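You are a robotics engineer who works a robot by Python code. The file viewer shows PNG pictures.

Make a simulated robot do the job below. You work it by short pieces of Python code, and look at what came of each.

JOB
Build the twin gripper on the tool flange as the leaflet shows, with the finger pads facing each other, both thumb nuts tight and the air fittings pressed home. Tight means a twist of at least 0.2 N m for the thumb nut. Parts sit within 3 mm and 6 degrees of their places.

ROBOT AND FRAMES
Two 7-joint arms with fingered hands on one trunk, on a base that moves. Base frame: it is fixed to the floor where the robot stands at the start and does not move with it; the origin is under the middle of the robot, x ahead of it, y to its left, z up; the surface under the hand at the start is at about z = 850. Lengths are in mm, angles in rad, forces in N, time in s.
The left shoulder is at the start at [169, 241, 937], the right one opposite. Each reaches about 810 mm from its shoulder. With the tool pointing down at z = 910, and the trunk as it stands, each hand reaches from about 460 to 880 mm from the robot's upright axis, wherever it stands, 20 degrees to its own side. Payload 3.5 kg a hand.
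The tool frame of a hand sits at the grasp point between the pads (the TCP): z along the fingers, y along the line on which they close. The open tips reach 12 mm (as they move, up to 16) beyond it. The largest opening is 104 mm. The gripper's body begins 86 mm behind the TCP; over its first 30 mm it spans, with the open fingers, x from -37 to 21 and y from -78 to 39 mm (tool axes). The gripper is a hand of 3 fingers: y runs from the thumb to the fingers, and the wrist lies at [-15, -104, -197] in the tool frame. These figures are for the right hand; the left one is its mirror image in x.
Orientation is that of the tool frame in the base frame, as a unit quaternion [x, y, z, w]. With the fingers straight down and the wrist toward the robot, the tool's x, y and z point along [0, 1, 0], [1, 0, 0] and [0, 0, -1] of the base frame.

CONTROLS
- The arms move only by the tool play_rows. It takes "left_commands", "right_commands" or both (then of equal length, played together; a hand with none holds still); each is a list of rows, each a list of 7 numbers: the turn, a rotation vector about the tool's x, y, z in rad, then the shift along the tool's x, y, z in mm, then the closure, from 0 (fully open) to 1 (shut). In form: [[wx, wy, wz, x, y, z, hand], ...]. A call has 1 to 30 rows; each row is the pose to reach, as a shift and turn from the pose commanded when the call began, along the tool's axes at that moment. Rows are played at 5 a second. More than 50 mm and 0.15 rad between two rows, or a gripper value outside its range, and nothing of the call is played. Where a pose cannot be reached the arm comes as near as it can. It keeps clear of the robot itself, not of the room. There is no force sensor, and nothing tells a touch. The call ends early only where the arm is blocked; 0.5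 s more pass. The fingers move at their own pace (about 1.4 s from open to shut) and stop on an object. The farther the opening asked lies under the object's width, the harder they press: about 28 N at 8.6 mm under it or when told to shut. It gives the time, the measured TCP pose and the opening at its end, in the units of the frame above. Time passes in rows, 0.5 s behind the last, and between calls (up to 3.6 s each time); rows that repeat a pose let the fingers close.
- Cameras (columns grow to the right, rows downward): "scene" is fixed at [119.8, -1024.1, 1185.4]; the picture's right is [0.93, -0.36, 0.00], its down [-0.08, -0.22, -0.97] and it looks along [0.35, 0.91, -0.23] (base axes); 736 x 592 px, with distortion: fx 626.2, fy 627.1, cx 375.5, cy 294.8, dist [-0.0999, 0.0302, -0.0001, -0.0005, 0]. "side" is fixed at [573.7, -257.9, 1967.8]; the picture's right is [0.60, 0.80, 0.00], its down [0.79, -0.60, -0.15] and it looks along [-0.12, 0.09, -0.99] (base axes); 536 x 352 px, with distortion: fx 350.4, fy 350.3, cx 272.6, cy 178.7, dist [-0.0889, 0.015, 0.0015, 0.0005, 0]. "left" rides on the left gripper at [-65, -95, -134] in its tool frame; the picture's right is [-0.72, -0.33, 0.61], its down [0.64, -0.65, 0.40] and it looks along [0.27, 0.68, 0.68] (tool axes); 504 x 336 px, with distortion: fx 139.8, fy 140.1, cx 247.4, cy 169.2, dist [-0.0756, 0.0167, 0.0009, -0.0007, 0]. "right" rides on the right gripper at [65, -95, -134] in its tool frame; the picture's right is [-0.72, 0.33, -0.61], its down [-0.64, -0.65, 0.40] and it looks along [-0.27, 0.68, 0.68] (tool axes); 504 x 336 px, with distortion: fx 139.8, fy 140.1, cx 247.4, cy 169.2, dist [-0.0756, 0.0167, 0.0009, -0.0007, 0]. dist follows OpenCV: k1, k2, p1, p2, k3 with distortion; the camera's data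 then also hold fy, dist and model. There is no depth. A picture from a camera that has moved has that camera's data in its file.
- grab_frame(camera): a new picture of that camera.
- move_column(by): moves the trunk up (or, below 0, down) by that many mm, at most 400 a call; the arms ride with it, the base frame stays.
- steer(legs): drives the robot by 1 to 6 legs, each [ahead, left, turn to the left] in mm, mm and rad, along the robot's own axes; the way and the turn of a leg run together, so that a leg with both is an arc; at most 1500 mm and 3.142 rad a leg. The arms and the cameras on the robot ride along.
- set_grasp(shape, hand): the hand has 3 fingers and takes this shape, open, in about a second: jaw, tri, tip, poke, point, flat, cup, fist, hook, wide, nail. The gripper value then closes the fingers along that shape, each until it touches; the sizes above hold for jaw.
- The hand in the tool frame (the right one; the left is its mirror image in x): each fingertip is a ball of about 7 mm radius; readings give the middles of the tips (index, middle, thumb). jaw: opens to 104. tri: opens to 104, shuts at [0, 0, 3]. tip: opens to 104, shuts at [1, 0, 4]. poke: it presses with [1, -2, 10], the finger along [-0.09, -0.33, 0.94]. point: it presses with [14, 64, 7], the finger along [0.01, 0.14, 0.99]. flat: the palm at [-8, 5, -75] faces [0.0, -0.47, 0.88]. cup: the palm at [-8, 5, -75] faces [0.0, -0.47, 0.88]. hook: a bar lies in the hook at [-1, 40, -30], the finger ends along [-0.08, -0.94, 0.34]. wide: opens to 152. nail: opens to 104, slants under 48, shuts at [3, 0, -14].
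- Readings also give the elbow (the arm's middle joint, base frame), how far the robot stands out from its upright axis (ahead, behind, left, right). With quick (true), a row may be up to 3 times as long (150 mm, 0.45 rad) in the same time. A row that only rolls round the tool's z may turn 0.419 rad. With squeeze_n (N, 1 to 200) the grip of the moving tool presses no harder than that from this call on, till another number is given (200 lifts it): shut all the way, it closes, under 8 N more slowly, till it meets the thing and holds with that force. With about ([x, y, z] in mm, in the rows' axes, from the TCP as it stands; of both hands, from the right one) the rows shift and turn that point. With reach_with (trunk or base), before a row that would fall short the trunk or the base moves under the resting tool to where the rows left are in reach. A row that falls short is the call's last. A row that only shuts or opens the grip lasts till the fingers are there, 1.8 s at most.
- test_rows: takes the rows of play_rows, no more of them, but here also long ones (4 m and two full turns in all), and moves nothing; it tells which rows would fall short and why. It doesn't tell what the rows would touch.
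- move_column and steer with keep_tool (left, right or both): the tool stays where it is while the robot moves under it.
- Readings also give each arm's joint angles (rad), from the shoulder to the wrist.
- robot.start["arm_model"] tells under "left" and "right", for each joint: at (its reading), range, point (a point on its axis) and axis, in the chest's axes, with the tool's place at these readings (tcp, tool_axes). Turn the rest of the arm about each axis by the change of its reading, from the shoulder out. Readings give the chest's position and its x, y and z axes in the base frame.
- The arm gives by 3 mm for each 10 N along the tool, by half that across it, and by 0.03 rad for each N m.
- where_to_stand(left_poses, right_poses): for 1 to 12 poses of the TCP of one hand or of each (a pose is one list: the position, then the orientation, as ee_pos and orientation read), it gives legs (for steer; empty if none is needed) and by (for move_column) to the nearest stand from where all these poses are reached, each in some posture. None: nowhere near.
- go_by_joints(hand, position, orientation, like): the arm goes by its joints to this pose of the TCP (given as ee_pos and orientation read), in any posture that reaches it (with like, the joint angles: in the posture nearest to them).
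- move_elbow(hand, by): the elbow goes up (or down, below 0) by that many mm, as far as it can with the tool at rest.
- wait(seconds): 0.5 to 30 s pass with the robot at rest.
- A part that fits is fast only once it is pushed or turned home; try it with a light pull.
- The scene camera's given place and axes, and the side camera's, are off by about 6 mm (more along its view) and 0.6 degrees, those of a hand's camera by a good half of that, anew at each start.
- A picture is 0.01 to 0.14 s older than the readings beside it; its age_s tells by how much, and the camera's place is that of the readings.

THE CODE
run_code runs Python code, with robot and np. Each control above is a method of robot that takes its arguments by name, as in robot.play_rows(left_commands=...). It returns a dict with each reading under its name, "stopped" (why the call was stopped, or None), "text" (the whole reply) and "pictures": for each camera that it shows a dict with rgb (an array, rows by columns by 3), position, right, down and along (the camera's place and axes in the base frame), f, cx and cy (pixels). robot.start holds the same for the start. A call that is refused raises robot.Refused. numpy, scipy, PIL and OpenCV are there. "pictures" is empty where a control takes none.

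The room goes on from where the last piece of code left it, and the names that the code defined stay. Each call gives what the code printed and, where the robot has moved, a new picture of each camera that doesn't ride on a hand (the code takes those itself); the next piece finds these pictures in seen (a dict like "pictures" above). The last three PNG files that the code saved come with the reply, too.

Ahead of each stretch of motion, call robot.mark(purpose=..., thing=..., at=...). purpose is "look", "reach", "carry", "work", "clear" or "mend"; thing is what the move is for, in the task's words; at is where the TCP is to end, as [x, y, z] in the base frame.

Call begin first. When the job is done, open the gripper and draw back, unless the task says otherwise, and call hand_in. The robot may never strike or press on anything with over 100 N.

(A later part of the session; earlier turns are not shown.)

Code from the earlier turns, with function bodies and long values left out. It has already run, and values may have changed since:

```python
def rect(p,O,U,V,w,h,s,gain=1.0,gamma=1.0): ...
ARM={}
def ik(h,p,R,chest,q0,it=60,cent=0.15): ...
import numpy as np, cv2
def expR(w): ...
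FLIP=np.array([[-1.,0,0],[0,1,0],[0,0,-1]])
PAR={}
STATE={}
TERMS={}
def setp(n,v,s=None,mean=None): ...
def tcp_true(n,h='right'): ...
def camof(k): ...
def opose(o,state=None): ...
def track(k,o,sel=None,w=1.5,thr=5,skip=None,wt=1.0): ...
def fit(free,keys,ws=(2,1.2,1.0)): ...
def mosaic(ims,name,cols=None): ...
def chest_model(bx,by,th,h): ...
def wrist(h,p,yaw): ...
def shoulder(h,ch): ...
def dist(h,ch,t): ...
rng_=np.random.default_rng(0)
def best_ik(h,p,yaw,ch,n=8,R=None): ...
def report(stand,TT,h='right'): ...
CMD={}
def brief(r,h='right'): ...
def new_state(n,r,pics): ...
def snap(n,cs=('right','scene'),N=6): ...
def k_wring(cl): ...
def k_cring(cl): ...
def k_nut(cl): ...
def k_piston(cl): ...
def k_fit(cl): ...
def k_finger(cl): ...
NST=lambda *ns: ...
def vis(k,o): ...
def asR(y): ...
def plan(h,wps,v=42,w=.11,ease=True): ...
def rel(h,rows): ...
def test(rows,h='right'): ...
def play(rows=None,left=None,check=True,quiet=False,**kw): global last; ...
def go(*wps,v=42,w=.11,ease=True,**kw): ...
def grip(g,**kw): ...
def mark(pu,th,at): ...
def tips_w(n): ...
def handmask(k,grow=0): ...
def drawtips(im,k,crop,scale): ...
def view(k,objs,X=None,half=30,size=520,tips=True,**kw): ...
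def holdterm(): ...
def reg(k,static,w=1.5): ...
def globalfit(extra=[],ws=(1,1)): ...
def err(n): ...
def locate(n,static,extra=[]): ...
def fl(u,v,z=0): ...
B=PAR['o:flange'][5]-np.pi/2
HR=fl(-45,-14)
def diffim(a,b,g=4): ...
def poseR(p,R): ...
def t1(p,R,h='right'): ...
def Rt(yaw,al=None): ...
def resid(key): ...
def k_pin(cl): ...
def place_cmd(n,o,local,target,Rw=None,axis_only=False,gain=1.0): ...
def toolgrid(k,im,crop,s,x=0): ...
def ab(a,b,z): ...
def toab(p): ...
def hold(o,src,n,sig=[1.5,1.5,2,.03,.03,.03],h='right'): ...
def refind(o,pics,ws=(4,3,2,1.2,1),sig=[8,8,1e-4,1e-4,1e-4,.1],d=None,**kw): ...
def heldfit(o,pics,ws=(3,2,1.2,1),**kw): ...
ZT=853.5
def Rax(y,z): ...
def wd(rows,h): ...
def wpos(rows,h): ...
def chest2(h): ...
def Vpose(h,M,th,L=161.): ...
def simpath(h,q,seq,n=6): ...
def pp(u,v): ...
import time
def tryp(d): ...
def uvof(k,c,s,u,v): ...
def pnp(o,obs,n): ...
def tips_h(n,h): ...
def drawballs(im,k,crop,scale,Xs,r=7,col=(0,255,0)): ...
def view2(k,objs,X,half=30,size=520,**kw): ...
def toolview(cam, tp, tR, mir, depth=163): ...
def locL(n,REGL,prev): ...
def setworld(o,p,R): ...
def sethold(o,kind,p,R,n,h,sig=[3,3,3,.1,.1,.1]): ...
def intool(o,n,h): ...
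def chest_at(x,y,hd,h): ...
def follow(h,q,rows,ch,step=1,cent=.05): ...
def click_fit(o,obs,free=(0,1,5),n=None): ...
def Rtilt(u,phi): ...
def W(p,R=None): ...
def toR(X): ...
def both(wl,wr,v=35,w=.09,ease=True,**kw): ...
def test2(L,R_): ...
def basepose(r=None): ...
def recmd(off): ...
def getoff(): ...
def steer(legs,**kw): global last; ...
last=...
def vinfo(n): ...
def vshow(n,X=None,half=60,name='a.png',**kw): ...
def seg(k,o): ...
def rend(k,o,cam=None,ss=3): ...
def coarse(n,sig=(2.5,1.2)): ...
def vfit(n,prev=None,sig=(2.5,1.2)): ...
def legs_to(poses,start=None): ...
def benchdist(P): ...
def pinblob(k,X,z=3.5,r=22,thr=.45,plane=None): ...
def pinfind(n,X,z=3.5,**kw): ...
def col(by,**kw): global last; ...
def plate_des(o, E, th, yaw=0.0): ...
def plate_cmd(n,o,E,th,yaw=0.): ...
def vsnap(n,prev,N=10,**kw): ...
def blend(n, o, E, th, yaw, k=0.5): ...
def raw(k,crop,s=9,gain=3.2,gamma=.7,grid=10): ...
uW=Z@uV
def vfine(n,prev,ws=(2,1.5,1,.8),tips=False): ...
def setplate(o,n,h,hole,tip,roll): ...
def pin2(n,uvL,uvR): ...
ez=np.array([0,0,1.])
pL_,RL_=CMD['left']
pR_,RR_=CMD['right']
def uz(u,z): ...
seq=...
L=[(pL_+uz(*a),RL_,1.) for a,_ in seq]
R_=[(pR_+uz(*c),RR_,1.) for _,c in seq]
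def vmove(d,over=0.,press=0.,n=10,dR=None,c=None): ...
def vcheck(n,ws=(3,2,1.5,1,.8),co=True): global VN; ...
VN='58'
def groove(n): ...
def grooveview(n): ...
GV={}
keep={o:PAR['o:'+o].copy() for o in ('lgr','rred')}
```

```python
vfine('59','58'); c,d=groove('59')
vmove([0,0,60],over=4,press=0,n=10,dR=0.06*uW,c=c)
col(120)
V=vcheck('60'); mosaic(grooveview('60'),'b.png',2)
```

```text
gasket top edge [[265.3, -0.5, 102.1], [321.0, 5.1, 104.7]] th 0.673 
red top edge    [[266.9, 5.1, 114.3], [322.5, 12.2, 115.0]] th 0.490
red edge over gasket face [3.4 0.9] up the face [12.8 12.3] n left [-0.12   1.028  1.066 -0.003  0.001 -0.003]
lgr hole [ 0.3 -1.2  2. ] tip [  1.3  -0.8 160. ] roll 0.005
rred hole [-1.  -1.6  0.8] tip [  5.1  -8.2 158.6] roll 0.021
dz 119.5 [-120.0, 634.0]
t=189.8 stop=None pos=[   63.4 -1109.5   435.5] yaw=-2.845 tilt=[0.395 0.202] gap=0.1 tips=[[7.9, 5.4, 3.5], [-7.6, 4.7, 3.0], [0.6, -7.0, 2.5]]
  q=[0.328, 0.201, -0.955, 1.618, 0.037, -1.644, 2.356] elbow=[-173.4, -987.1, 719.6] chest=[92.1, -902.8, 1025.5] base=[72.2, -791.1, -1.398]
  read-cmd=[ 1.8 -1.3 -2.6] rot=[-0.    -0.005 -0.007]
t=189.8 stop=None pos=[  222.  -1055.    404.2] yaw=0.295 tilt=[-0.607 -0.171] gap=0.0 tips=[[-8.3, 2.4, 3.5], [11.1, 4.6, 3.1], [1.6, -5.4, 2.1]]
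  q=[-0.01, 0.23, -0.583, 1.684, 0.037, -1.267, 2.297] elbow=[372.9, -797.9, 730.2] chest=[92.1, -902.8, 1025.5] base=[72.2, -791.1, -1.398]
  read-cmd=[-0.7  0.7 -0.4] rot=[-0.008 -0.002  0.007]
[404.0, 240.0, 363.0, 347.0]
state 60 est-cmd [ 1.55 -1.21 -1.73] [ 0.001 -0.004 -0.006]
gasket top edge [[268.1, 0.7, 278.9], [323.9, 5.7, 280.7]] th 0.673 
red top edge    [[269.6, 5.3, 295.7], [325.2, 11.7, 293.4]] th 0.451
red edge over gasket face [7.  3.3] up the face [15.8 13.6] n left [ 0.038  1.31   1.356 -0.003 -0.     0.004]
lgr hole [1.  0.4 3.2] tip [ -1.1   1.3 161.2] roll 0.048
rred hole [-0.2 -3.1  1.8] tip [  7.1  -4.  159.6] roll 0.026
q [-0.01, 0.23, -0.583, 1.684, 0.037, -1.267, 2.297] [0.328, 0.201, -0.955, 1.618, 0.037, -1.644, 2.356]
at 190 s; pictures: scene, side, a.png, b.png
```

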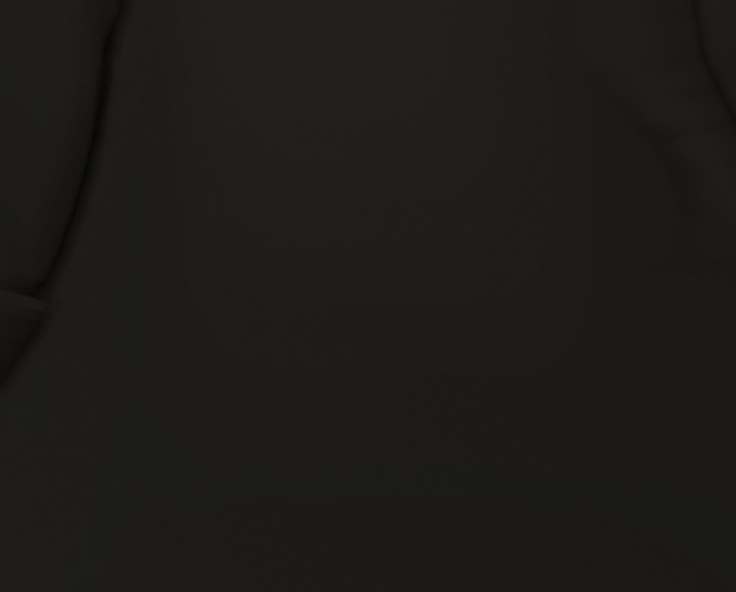

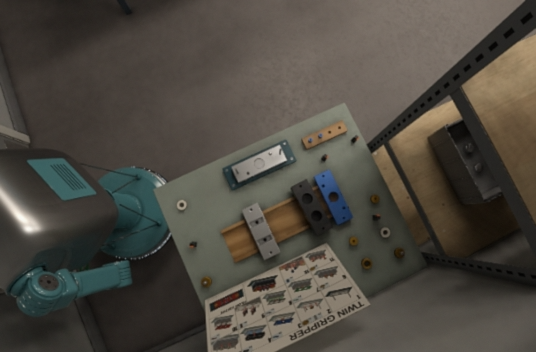

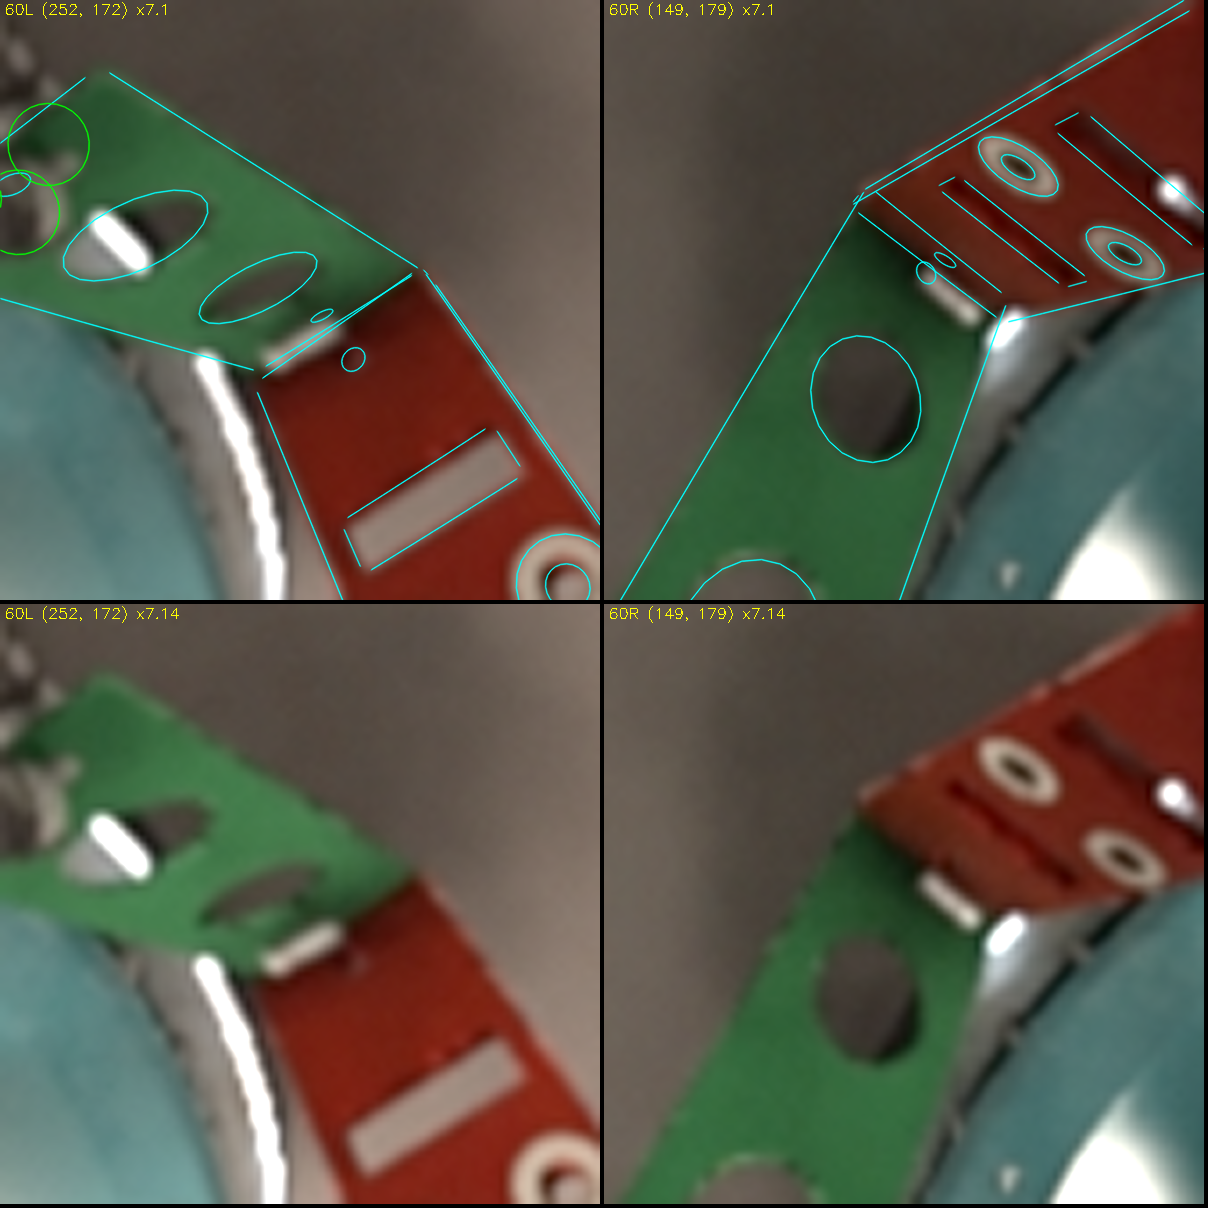

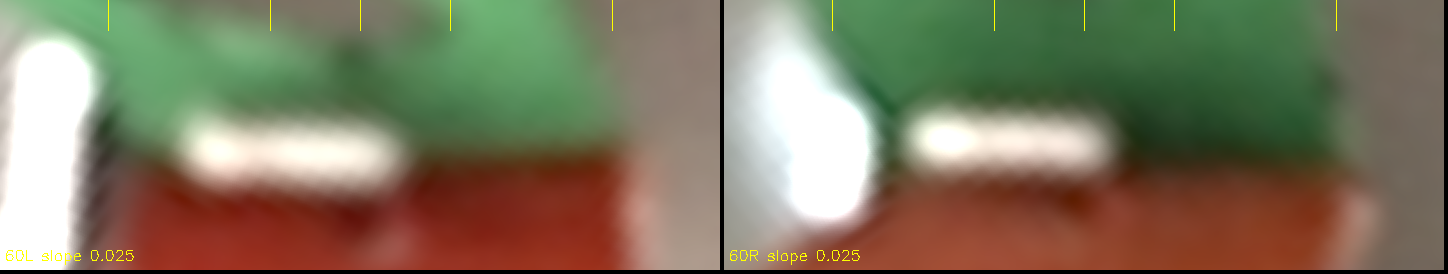

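```python
def vfine2(n,ws=(1.5,1,.8),thr=2.5):
    for o,h,sg,H0 in (('lgr','left',1,[-.3,-1.2,1.2]),('rred','right',-1,[-.8,-1.8,.9])):
        for k in [k for k in TERMS if k[1]==o]: del TERMS[k]
        pl,Rl=intool(o,n,h); hole=pl+sg*73*Rl[:,0]; d=FLIP.T@(np.array(H0)-hole); m=PAR['o:'+o].copy(); m[:3]+=d
        setp('o:'+o,PAR['o:'+o],[3,3,.25,.1,.1,.1],mean=m)
    S={('L','lgr'):'t\\+y|t-y|c',('R','lgr'):'t\\+y|t-y|c',('L','rred'):'t\\+y|t-y|po|pi|h\\+|sA|sB',('R','rred'):'t\\+y|b-y|po|pi'}
    keys=[]
    for (c,o),s in S.items(): track(n+c,o,w=ws[0],sel=s,thr=thr); keys.append((n+c,o))
    fit(['n:%s:left'%n,'o:lgr','o:rred'],keys,ws=ws); return vinfo(n)
V=vfine2('60')
s_=600/84
X=pin2('60',uvof('',(252,172),s_,304,949-604),uvof('',(149,179),s_,951-604,900-604))
mosaic([view2('60'+c,['lgr','rred'],opose('lgr','60')[0]+[0,0,10],half=65,size=800,pts=True,gain=2.0) for c in 'LR'],'a.png',2)
```

```text
gasket top edge [[268.8, 0.4, 280.6], [324.6, 4.6, 283.1]] th 0.673 
red top edge    [[269.9, 4.3, 296.2], [325.4, 11.5, 294.2]] th 0.444
red edge over gasket face [6.7 1.6] up the face [14.4 12.8] n left [-0.666  0.963  1.014 -0.004  0.003  0.003]
lgr hole [ 0.6 -1.   1.3] tip [ -1.7   0.3 159.3] roll 0.065
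rred hole [-0.  -3.8  0.9] tip [  7.2  -3.7 158.7] roll 0.012
pin [288.6   9.3 300.9] res [-0.1  0.1 -0.1 -0.1] in gasket [-65.3   6.7   6.3] in red [81.2  9.   4.7]
at 190 s; pictures: a.png
```

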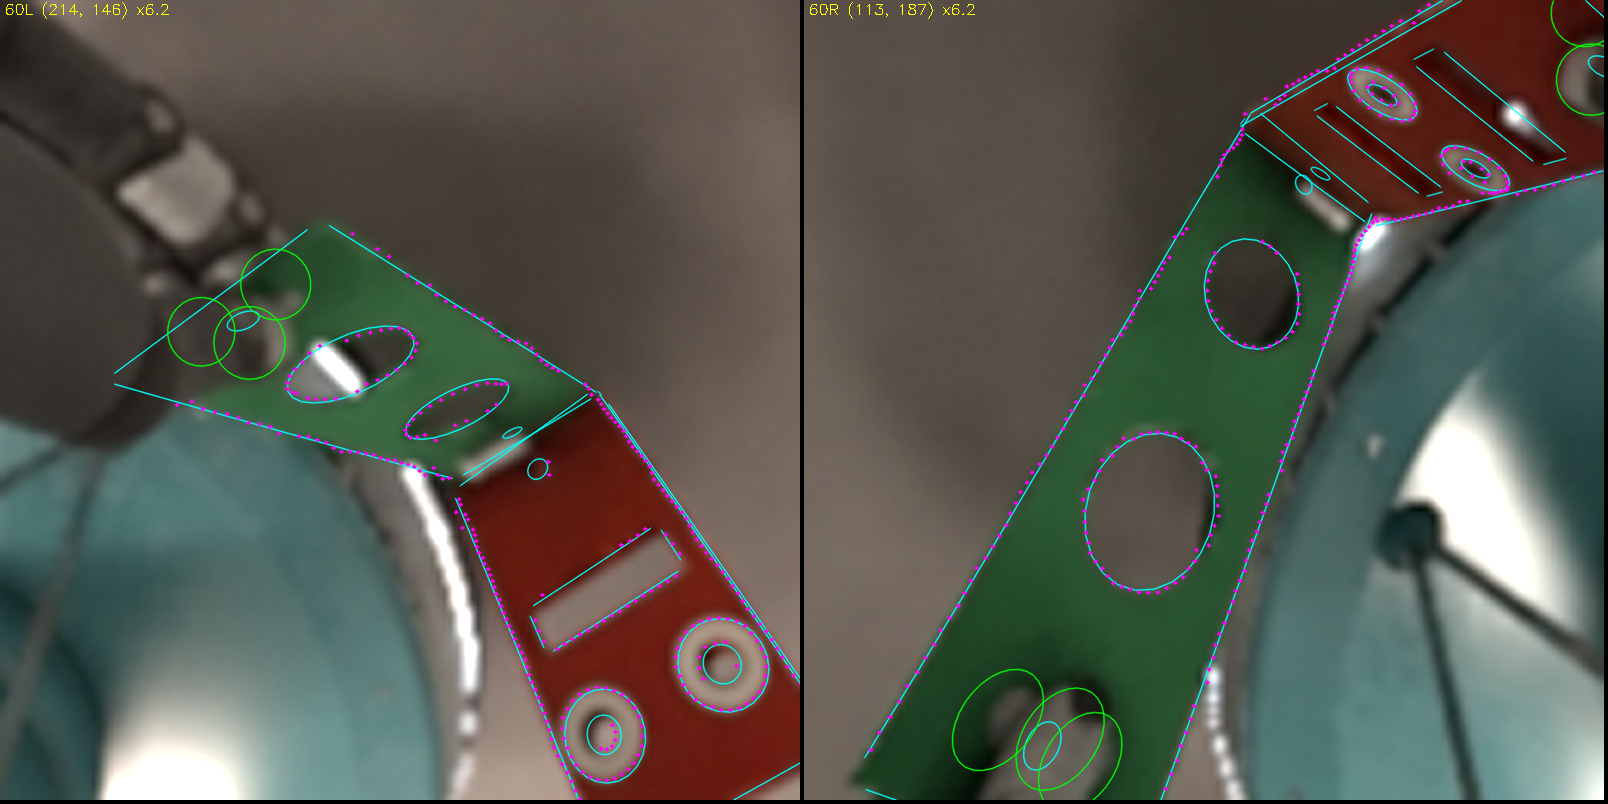

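```python
def vfix(d=(0,0,0),roll=0.,pitch=0.,over=0.,press=0.,n=6,yaw=0.):
    """roll>0 raises the gasket's rear side; pitch>0 tips the groove's front down"""
    b0,Z0=basepose(STATE[VN]['r']); b,Z=basepose(); Q0=Z@Z0.T
    pg,Rg=opose('lgr',VN); c,dd=groove(VN); tp,tR=tcp_true(VN,'left'); tpn=CMD['left'][0]+Q0@(tp-STATE[VN]['cmd_left'][0])
    c=tpn+Q0@(c-tp); f=Q0@Rg[:,0]; ng=Q0@Rg[:,2]; dd=Q0@dd; lat=np.cross(ez,dd); lat/=np.linalg.norm(lat)
    axr=f*np.sign(np.cross(f,-dd)@ng)
    ts=(1-np.cos(np.pi*np.arange(1,n+1)/n))/2; tk=np.clip(np.arange(1,n+1)/max(1,n*.6),0,1); out=[]
    for h,ex,w in (('left',press*ng,roll*axr),('right',over*f,np.zeros(3))):
        p,R=CMD[h]; rows=[]
        for t,k in zip(ts,tk):
            Q=expR(t*yaw*ez)@expR(t*pitch*lat)@expR(k*w); rows.append((c+Q@(p+k*ex-c)+t*np.array(d,float),Q@R,1.))
        out.append(rows)
    if not test2(*out): raise RuntimeError('reach')
    play(out[1],left=out[0],check=False,quiet=True)
def vcheck(n):
    global VN
    snap(n,('right','left'),N=8)
    for h in CMD: STATE[n]['cmd_'+h]=CMD[h]
    for h in ('left','right'): setp('n:%s:%s'%(n,h),np.zeros(6),[4,4,4,.006,.006,.006] if h=='left' else [.01,.01,.01,1e-5,1e-5,1e-5])
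    PAR['n:%s:left'%n][:]=PAR['n:%s:left'%VN]; coarse(n,(2,1.2)); V=vfine2(n)
    VN=n; print('q',last['left_joint angles'],last['right_joint angles'],last['left_fingertips'])
    pg,Rg=opose('lgr',n); X=pg-60*Rg[:,0]
    mosaic([view2(n+c,['lgr','rred'],X,half=42,size=720,pts=False,gain=1.8) for c in 'LR']+grooveview(n),'a.png',2); return V
vfix(roll=.05,pitch=.035,over=1.5,n=4)
col(250)
V=vcheck('61')
```

```text
dz 249.60000000000014 [-370.0, 384.0]
t=194.9 stop=None pos=[   65.1 -1113.3   685.4] yaw=-2.862 tilt=[0.384 0.231] gap=0.1 tips=[[7.9, 5.4, 3.5], [-7.5, 4.6, 3.3], [0.6, -7.0, 2.5]]
  q=[0.335, 0.115, -0.925, 1.325, 0.194, -1.6, 2.26] elbow=[-150.3, -973.4, 987.1] chest=[77.5, -817.8, 1275.2] base=[72.2, -791.1, -1.398]
  read-cmd=[ 0.4 -1.1 -1.2] rot=[ 0.001 -0.003 -0.007]
t=194.9 stop=None pos=[  223.5 -1058.1   655.6] yaw=0.384 tilt=[-0.609 -0.139] gap=0.0 tips=[[-8.3, 2.4, 3.5], [9.1, 4.9, 2.5], [1.6, -5.4, 2.1]]
  q=[0.061, 0.204, -0.621, 1.44, 0.236, -1.351, 2.295] elbow=[364.6, -806.8, 975.9] chest=[77.5, -817.8, 1275.2] base=[72.2, -791.1, -1.398]
  read-cmd=[0.4 1.9 0.7] rot=[-0.005 -0.002  0.   ]
[415.0, 240.0, 357.0, 326.0]
state 61 est-cmd [ 0.43 -0.93 -0.43] [ 0.002 -0.003 -0.007]
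gasket top edge [[268.1, -0.7, 531.4], [323.8, 4.9, 530.8]] th 0.671 
red top edge    [[268.7, 4.4, 547.2], [324.1, 11.2, 542.7]] th 0.433
red edge over gasket face [5.9 2.5] up the face [15.5 13.2] n left [-1.026  0.695 -0.45   0.001  0.002  0.002]
lgr hole [ 0.2 -1.4  1.3] tip [ -3.5  -1.4 159.3] roll 0.084
rred hole [ 0.5 -4.3  0.8] tip [  6.5  -3.  158.6] roll 0.022
q [0.061, 0.204, -0.621, 1.44, 0.236, -1.351, 2.295] [0.335, 0.115, -0.925, 1.325, 0.194, -1.6, 2.26] [[-8.3, 2.4, 3.5], [9.1, 4.9, 2.5], [1.6, -5.4, 2.1]]
at 195 s; pictures: scene, side, a.png
```

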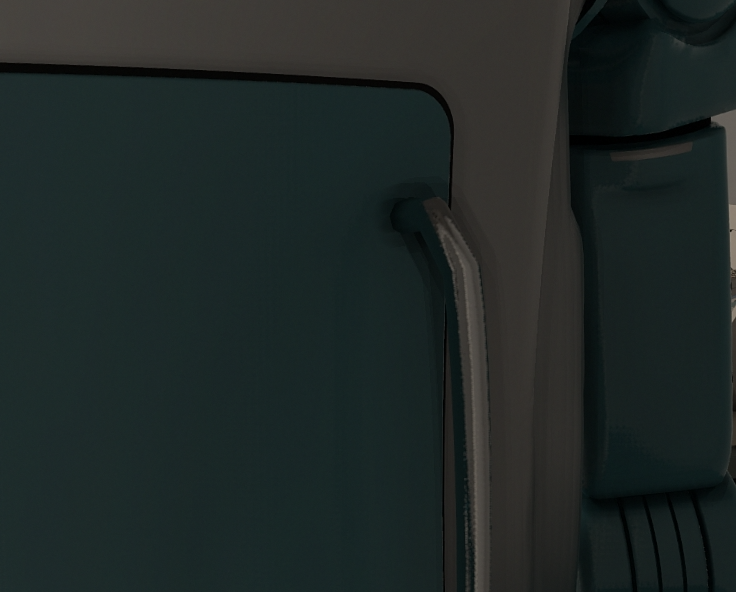

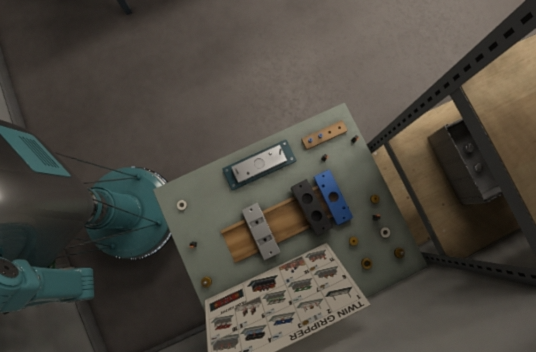

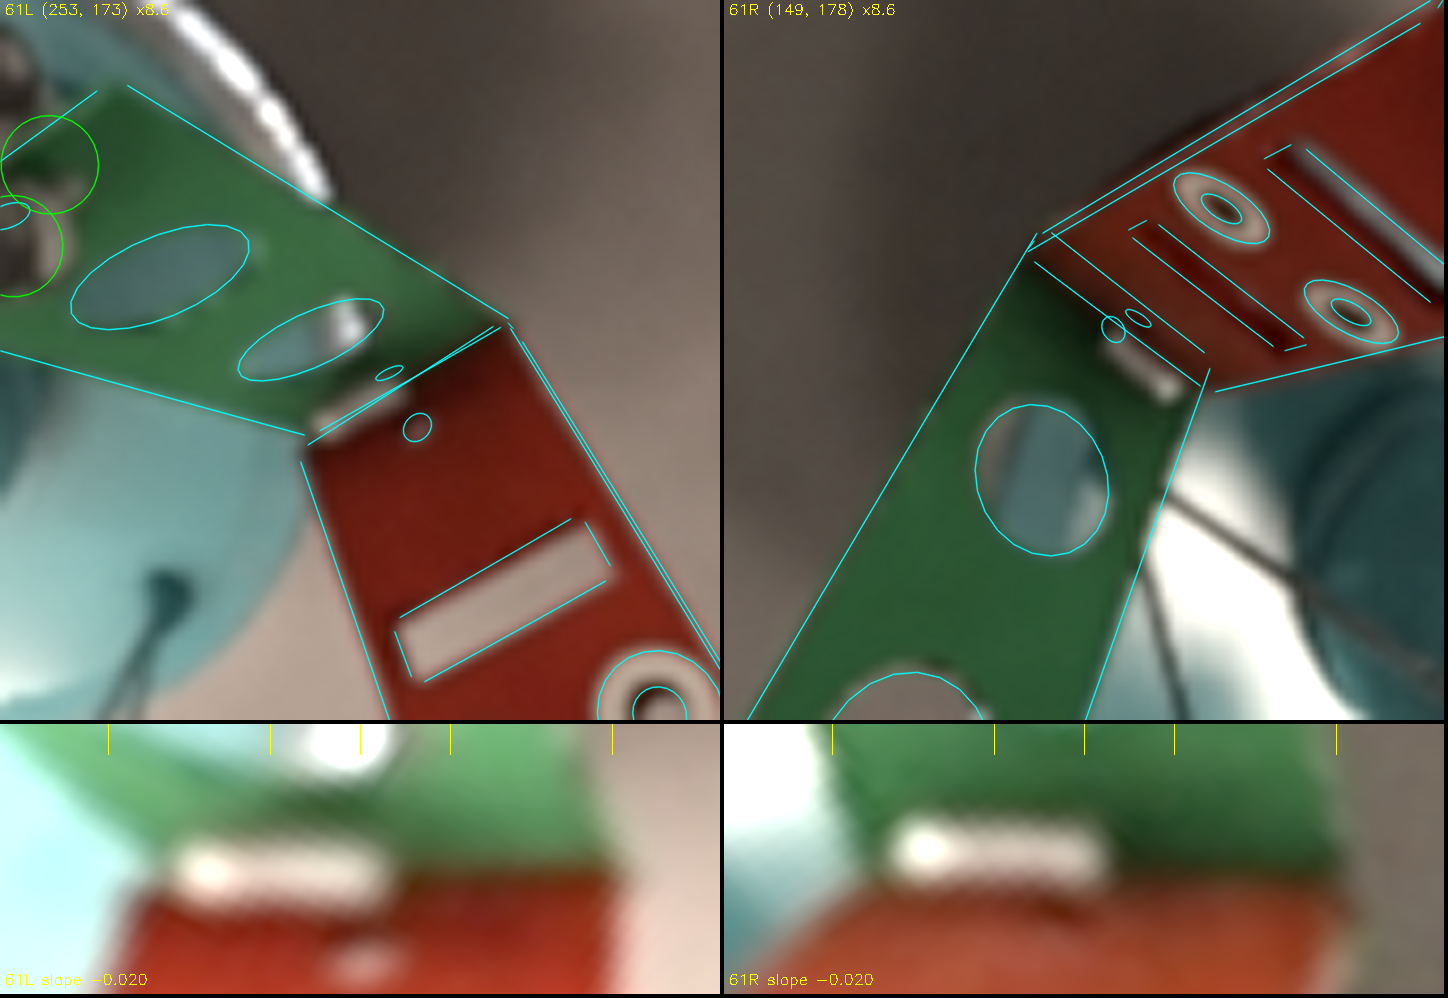

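```python
vfix(roll=.04,pitch=.035,press=1.0,over=1.0,n=4)
col(378)
V=vcheck('62')
```

```text
dz 376.70000000000005 [-748.0, 6.0]
t=201.2 stop=None pos=[   67.4 -1118.5  1065.2] yaw=-2.874 tilt=[0.378 0.265] gap=0.2 tips=[[9.8, 5.2, 2.9], [-9.4, 4.7, 3.6], [-0.8, -6.6, 2.4]]
  q=[0.365, 0.061, -0.906, 1.157, 0.258, -1.576, 2.192] elbow=[-134.7, -972.6, 1373.4] chest=[72.1, -788.5, 1652.0] base=[72.2, -791.1, -1.398]
  read-cmd=[ 1.1 -2.4  0.7] rot=[ 0.004 -0.007 -0.002]
t=201.2 stop=None pos=[  224.5 -1061.7  1033.4] yaw=0.467 tilt=[-0.621 -0.117] gap=0.0 tips=[[-7.4, 3.0, 3.7], [9.4, 2.6, 2.5], [-0.1, -3.8, 1.9]]
  q=[0.103, 0.164, -0.599, 1.299, 0.314, -1.386, 2.264] elbow=[355.4, -818.6, 1356.5] chest=[72.1, -788.5, 1652.0] base=[72.2, -791.1, -1.398]
  read-cmd=[ 1.5  1.7 -0.1] rot=[-0.007  0.006  0.002]
[426.0, 240.0, 346.0, 312.0]
state 62 est-cmd [ 0.58 -2.12  0.64] [ 0.004 -0.006 -0.002]
gasket top edge [[265.6, -4.5, 916.3], [320.3, 5.0, 909.0]] th 0.689 
red top edge    [[267.6, 5.5, 928.3], [322.6, 14.4, 923.0]] th 0.451
red edge over gasket face [0.4 2.1] up the face [15.6 16.8] n left [-1.317  1.263  1.854 -0.    -0.005 -0.004]
lgr hole [-0.6 -1.4  1.1] tip [ -0.6  -2.8 159.1] roll 0.010
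rred hole [-1.3 -3.6  0.8] tip [  5.5  -4.8 158.7] roll -0.016
q [0.103, 0.164, -0.599, 1.299, 0.314, -1.386, 2.264] [0.365, 0.061, -0.906, 1.157, 0.258, -1.576, 2.192] [[-7.4, 3.0, 3.7], [9.4, 2.6, 2.5], [-0.1, -3.8, 1.9]]
at 201 s; pictures: scene, side, a.png
```

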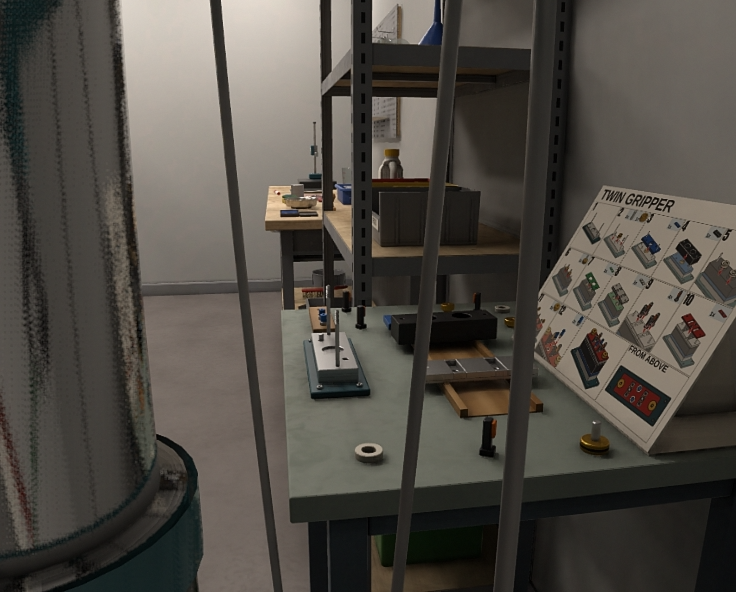

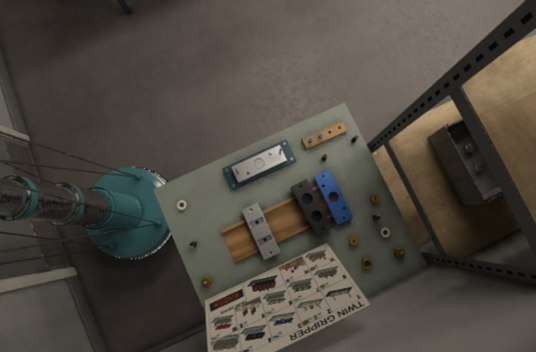

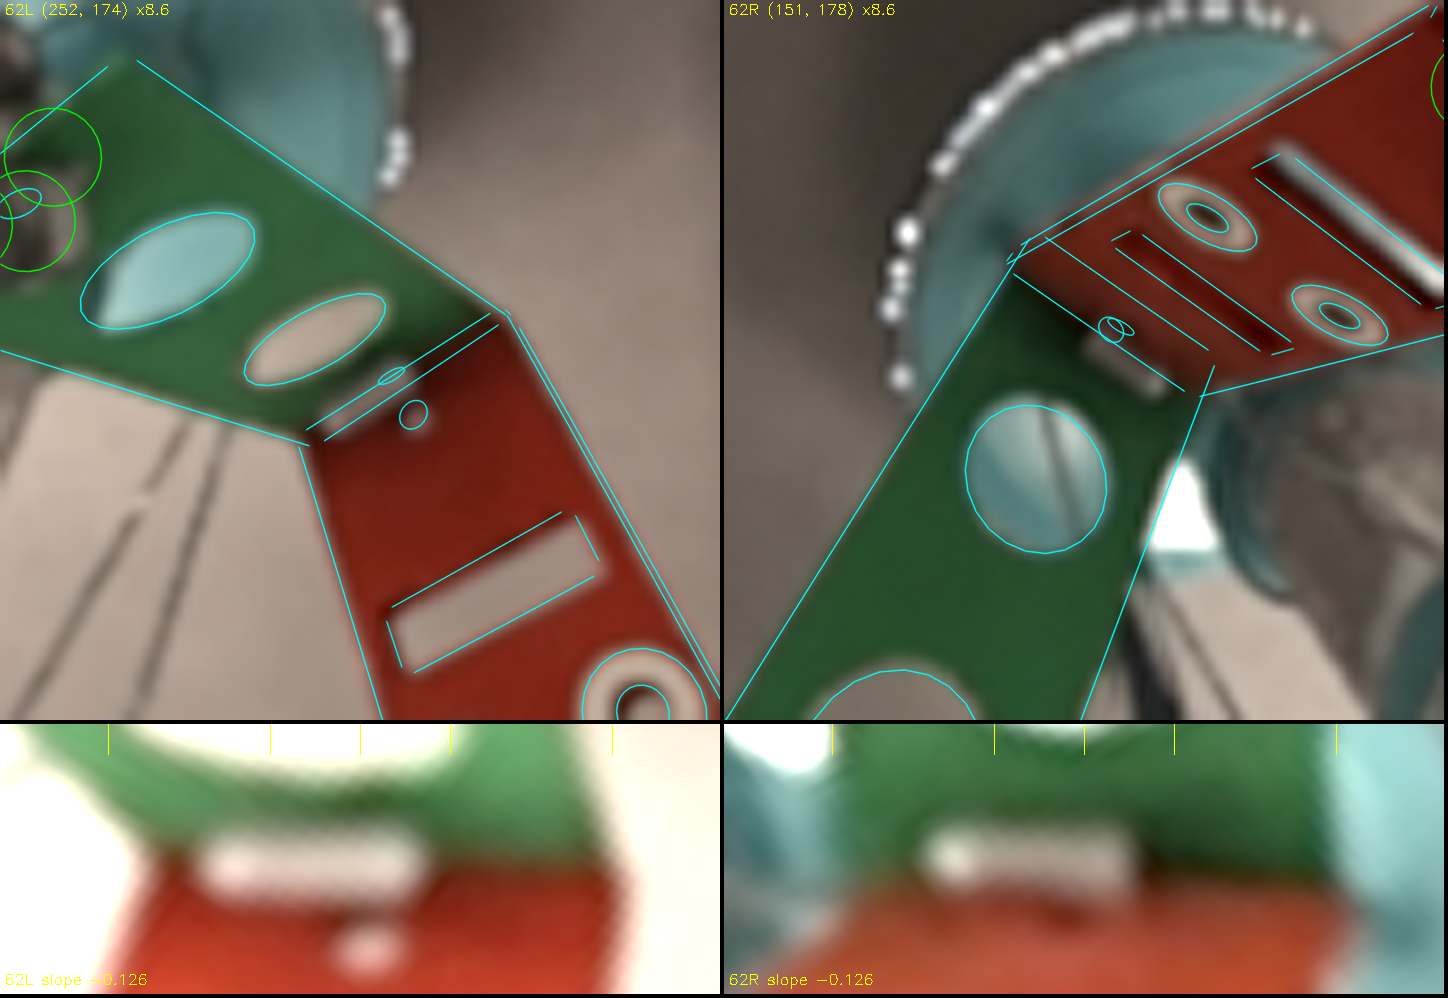

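```python
vfix(d=(0,0,70),pitch=-.10,press=1.0,n=9)
legs,path=legs_to([(-130,-540,-1.15),(35,-200,-0.52)]); print(np.round(legs,2))
base_o=np.array([[240*np.cos(t),240*np.sin(t)] for t in np.linspace(0,6.28,40)])
print([int(benchdist(np.array([x,y])+base_o).min()) for x,y,h in path])
mark('mend','dowel pin (carry it back to the bench)',[393,-403,1000])
steer(legs)
V=vcheck('63')
```

```text
[[-300.01 -120.28    0.25]
 [-143.66  356.38    0.63]]
[98, 81, 73, 66, 63, 67, 72, 82, 97, 112, 133, 133, 104, 82, 62, 50, 39, 31, 26, 23, 22, 24]
t=208.3 stop=None pos=[ 269.6 -411.9 1135.1] yaw=-1.947 tilt=[0.121 0.429] gap=0.0 tips=[[11.0, 4.1, 3.2], [-8.3, 4.6, 4.2], [0.8, -7.2, 1.7]]
  q=[0.274, 0.175, -0.895, 1.595, 0.204, -1.785, 2.272] elbow=[-2.4, -495.7, 1368.1] chest=[30.5, -201.3, 1653.1] base=[33.3, -201.0, -0.52]
  read-cmd=[ 1.8 -2.   1. ] rot=[ 0.006  0.    -0.001]
t=208.3 stop=None pos=[ 326.9 -254.3 1105.8] yaw=1.263 tilt=[-0.232 -0.58 ] gap=0.0 tips=[[-7.9, 1.6, 2.0], [10.2, 4.4, 3.4], [-0.1, -3.8, 1.9]]
  q=[-0.014, 0.241, -0.606, 1.71, 0.236, -1.566, 2.372] elbow=[214.9, 37.6, 1355.6] chest=[30.5, -201.3, 1653.1] base=[33.3, -201.0, -0.52]
  read-cmd=[-2.   2.6  1.4] rot=[-0.01   0.006 -0.003]
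[395.0, 240.0, 364.0, 340.0]
state 63 est-cmd [ 0.98 -1.14  1.43] [ 0.006  0.    -0.003]
gasket top edge [[272.9, -3.7, 983.1], [328.2, 4.8, 984.7]] th 0.665 
red top edge    [[274.5, 4.9, 994.4], [329.8, 13.6, 996.0]] th 0.458
red edge over gasket face [0.5 0.4] up the face [14.  14.1] n left [-0.979 -1.044  2.439  0.012 -0.002 -0.007]
lgr hole [-0.2 -0.9  0.9] tip [ -6.2  -3.  158.8] roll 0.061
rred hole [ 0.8 -4.5  0.8] tip [ 11.2  -4.4 158.4] roll -0.024
q [-0.014, 0.241, -0.606, 1.71, 0.236, -1.566, 2.372] [0.274, 0.175, -0.895, 1.595, 0.204, -1.785, 2.272] [[-7.9, 1.6, 2.0], [10.2, 4.4, 3.4], [-0.1, -3.8, 1.9]]
at 208 s; pictures: scene, side, a.png
```

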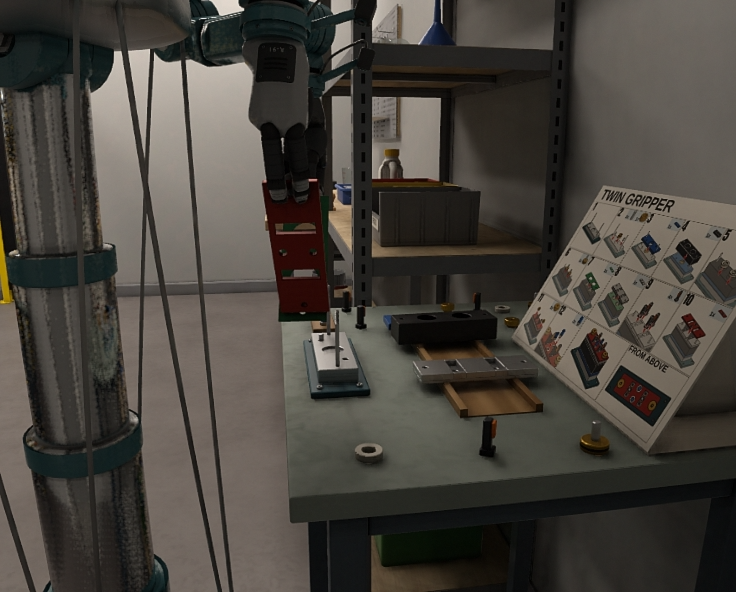

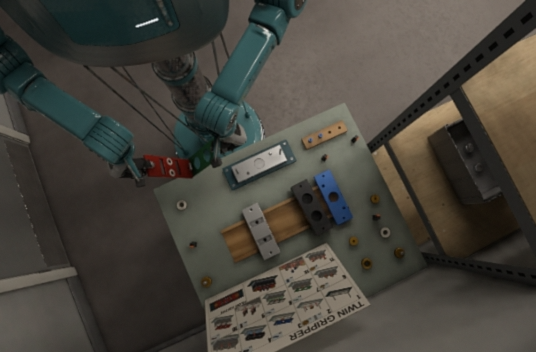

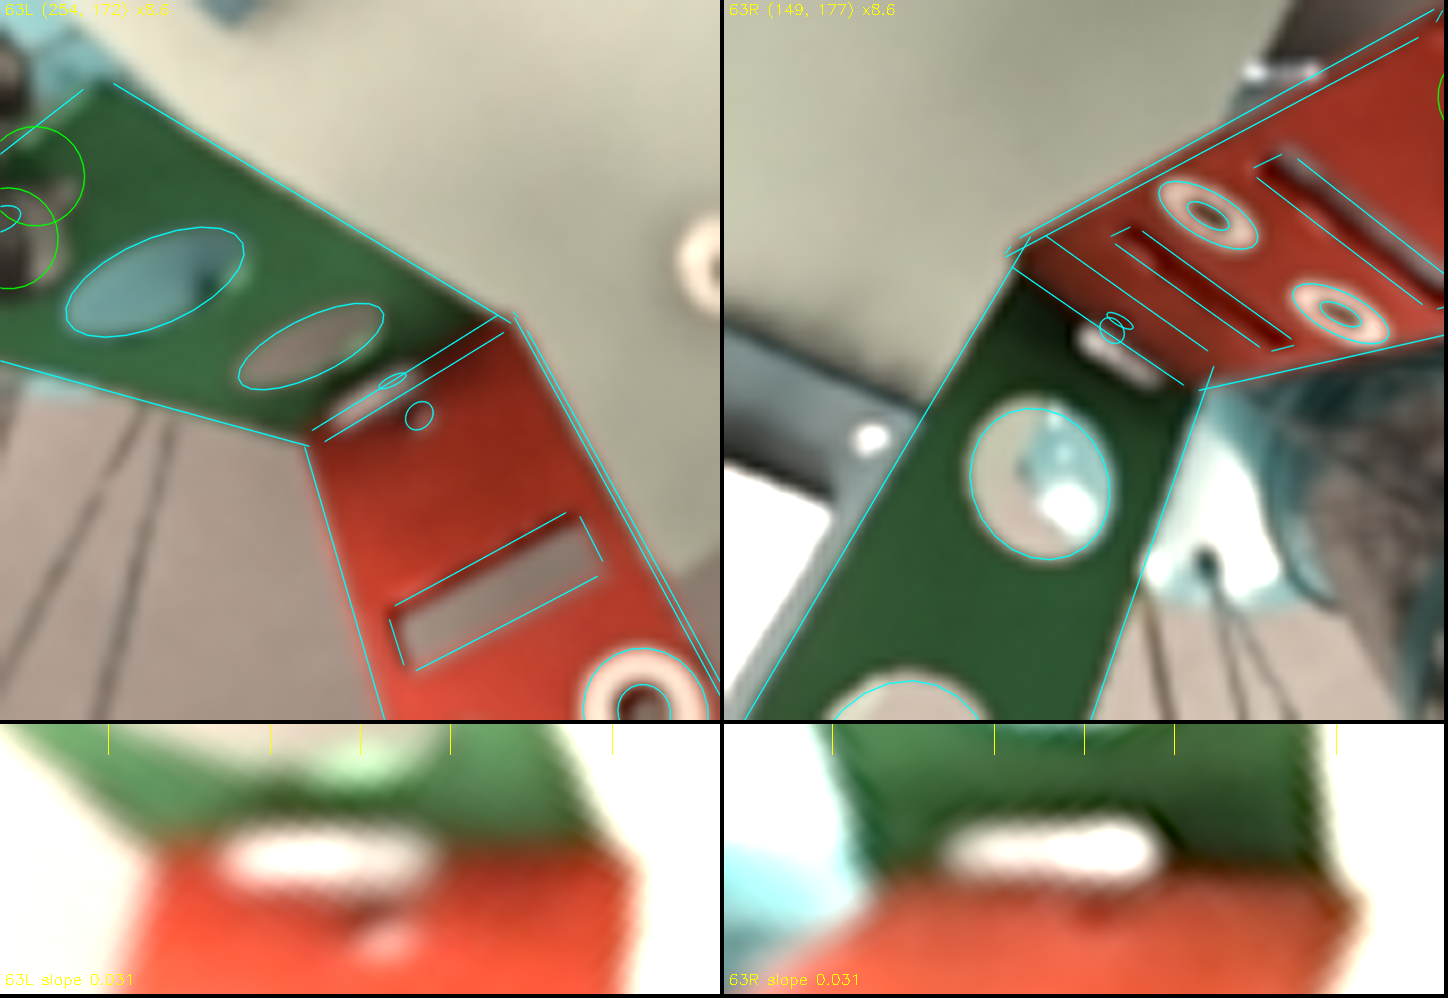

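```python
print(HR,toab(HR),toab(PAR['o:flange'][:3]))
def Rhor(az,phi):
    d=np.array([np.cos(az),np.sin(az),0]); z=np.cos(phi)*d-np.sin(phi)*ez; y=np.cross(d,ez); return Rax(y,z)
def iks(h,p,R,ch,n=10,seeds=()):
    out=[]; rg=ARM[h]['rng']
    for i in range(n+len(seeds)):
        q0=np.array(seeds[i]) if i<len(seeds) else np.clip(np.array([1.2,.7,-1.2,1.6,0,-1,0])+rng_.normal(0,[.6,.4,.6,.3,1.5,.8,1.6]),rg[:,0],rg[:,1])
        q,e,m,pts=ik(h,p,R,ch,q0,40)
        if e<2: out.append((round(m.min(),2),q.round(2),pts[3].round(),int(m.argmin())+1))
    out.sort(key=lambda a:-a[0]); return out
t0=time.time()
for az,phi in ((B+np.pi+.45,.28),):
    Rh=Rhor(az,phi); ph=np.array(HR)+[0,0,14]-Rh@[2.7,0,-10.5]; print('wrist',(ph+Rh@[-15,-104,-197]).round())
    for st_ in [(33,-201,0,250),(33,-201,0.3,250),(33,-201,.6,250),(33,-201,.6,400),(60,-100,.3,250),(60,-100,.6,300),(60,-100,.9,400),(100,50,.3,300),(100,200,0,250),(100,200,0.3,400)]:
        ch=chest_at(*st_); o=iks('right',ph,Rh,ch,10); print(st_,shoulder('right',ch).round(),o[0] if o else None)
print(time.time()-t0)
```

```text
[ 389.046 -218.1    882.231] [ 426.5 -130.3  882.2] [412.3 -84.9 882.2]
wrist [ 592. -276.  931.]
(33, -201, 0, 250) [ 102. -442. 1193.] (np.float64(0.04), array([ 1.25, -0.1 , -1.76,  0.39, -0.56,  1.97,  2.33]), array([ 367., -382., 1058.]), 6)
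(33, -201, 0.3, 250) [ 170. -410. 1193.] (np.float64(0.24), array([ 0.94,  0.51, -1.12,  1.17,  2.24, -1.77, -0.46]), array([ 405., -468., 1010.]), 6)
(33, -201, 0.6, 250) [ 226. -361. 1193.] (np.float64(0.38), array([ 0.55,  0.91, -0.78,  1.53,  2.29, -1.63, -0.45]), array([ 435., -491., 1017.]), 6)
(33, -201, 0.6, 400) [ 226. -361. 1343.] (np.float64(0.42), array([ 0.87,  0.62, -1.64,  0.78, -0.5 ,  1.58,  2.06]), array([ 455., -389., 1147.]), 6)
(60, -100, 0.3, 250) [ 197. -309. 1193.] (np.float64(0.26), array([ 0.86,  0.83, -1.17,  1.43,  2.32, -1.75, -0.55]), array([ 406., -459., 1033.]), 6)
(60, -100, 0.6, 300) [ 253. -260. 1243.] (np.float64(0.56), array([ 0.91,  1.18, -1.65,  1.51, -0.53,  1.44,  2.16]), array([ 484., -426., 1141.]), 6)
(60, -100, 0.9, 400) [ 291. -195. 1343.] (np.float64(0.36), array([-0.2 ,  0.92, -0.39,  1.16,  2.21, -1.65, -1.11]), array([ 450., -370., 1153.]), 6)
(100, 50, 0.3, 300) [ 237. -159. 1243.] (np.float64(0.27), array([ 0.95,  1.11, -1.63,  1.36, -0.73,  1.74,  2.09]), array([ 423., -371., 1132.]), 6)
(100, 200, 0, 250) [ 169.  -40. 1193.] None
(100, 200, 0.3, 400) [ 237.   -9. 1343.] None
3.5685606002807617
at 208 s; pictures: none, as the robot has not moved
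```

```python
c,dd=groove('63'); DEP=ab(470,-262,ZT); print(c,DEP)
d=DEP-c; d[2]=0
mark('mend','dowel pin (set it down on the bench)',DEP+[0,0,130])
vfix(d=d,pitch=.03,n=10)
col(-105)
V=vcheck('64')
print('gasket edge z',V['G'][:,2],'ab',toab(groove('64')[0]))
```

```text
[ 297.097 -341.25  1001.167] [ 403.491 -356.004  853.5  ]
dz -103.59999999999991 [-643.0, 111.0]
t=212.6 stop=None pos=[ 378.5 -427.3 1032.5] yaw=-1.957 tilt=[0.101 0.434] gap=0.0 tips=[[9.1, 5.0, 3.4], [-9.4, 3.0, 2.9], [1.5, -7.3, 2.8]]
  q=[0.682, -0.016, -1.061, 0.991, 0.478, -1.576, 2.251] elbow=[117.2, -494.3, 1327.7] chest=[32.8, -200.3, 1550.4] base=[33.3, -200.9, -0.52]
  read-cmd=[-0.4 -1.7  2.2] rot=[ 0.001 -0.006 -0.   ]
t=212.6 stop=None pos=[ 437.1 -270.7 1001.1] yaw=1.282 tilt=[-0.26  -0.568] gap=0.0 tips=[[-8.1, 1.7, 4.0], [8.4, 3.9, 2.8], [-0.1, -3.8, 1.9]]
  q=[0.19, -0.037, -0.154, 1.346, 0.04, -1.592, 1.909] elbow=[238.1, -59.1, 1260.3] chest=[32.8, -200.3, 1550.4] base=[33.3, -200.9, -0.52]
  read-cmd=[-0.9  1.4  0.3] rot=[-0.008  0.008 -0.008]
[503.0, 240.0, 295.0, 303.0]
state 64 est-cmd [-0.38 -1.85  1.75] [ 0.002 -0.004 -0.001]
gasket top edge [[369.9, 34.0, 880.1], [425.4, 42.1, 879.4]] th 0.683 
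red top edge    [[370.7, 42.2, 891.3], [426.4, 46.7, 887.7]] th 0.418
red edge over gasket face [0.9 1.9] up the face [13.7  9.3] n left [-1.537 -0.961  0.932 -0.001 -0.001  0.001]
lgr hole [-0.7 -1.1  1. ] tip [ -3.8  -3.3 158.9] roll 0.061
rred hole [ 1.6 -5.2  1.1] tip [  7.3  -0.1 158.9] roll 0.075
q [0.19, -0.037, -0.154, 1.346, 0.04, -1.592, 1.909] [0.682, -0.016, -1.061, 0.991, 0.478, -1.576, 2.251] [[-8.1, 1.7, 4.0], [8.4, 3.9, 2.8], [-0.1, -3.8, 1.9]]
gasket edge z [880.132 879.379] ab [ 467.5 -265.3  894.8]
at 213 s; pictures: scene, side, a.png
```

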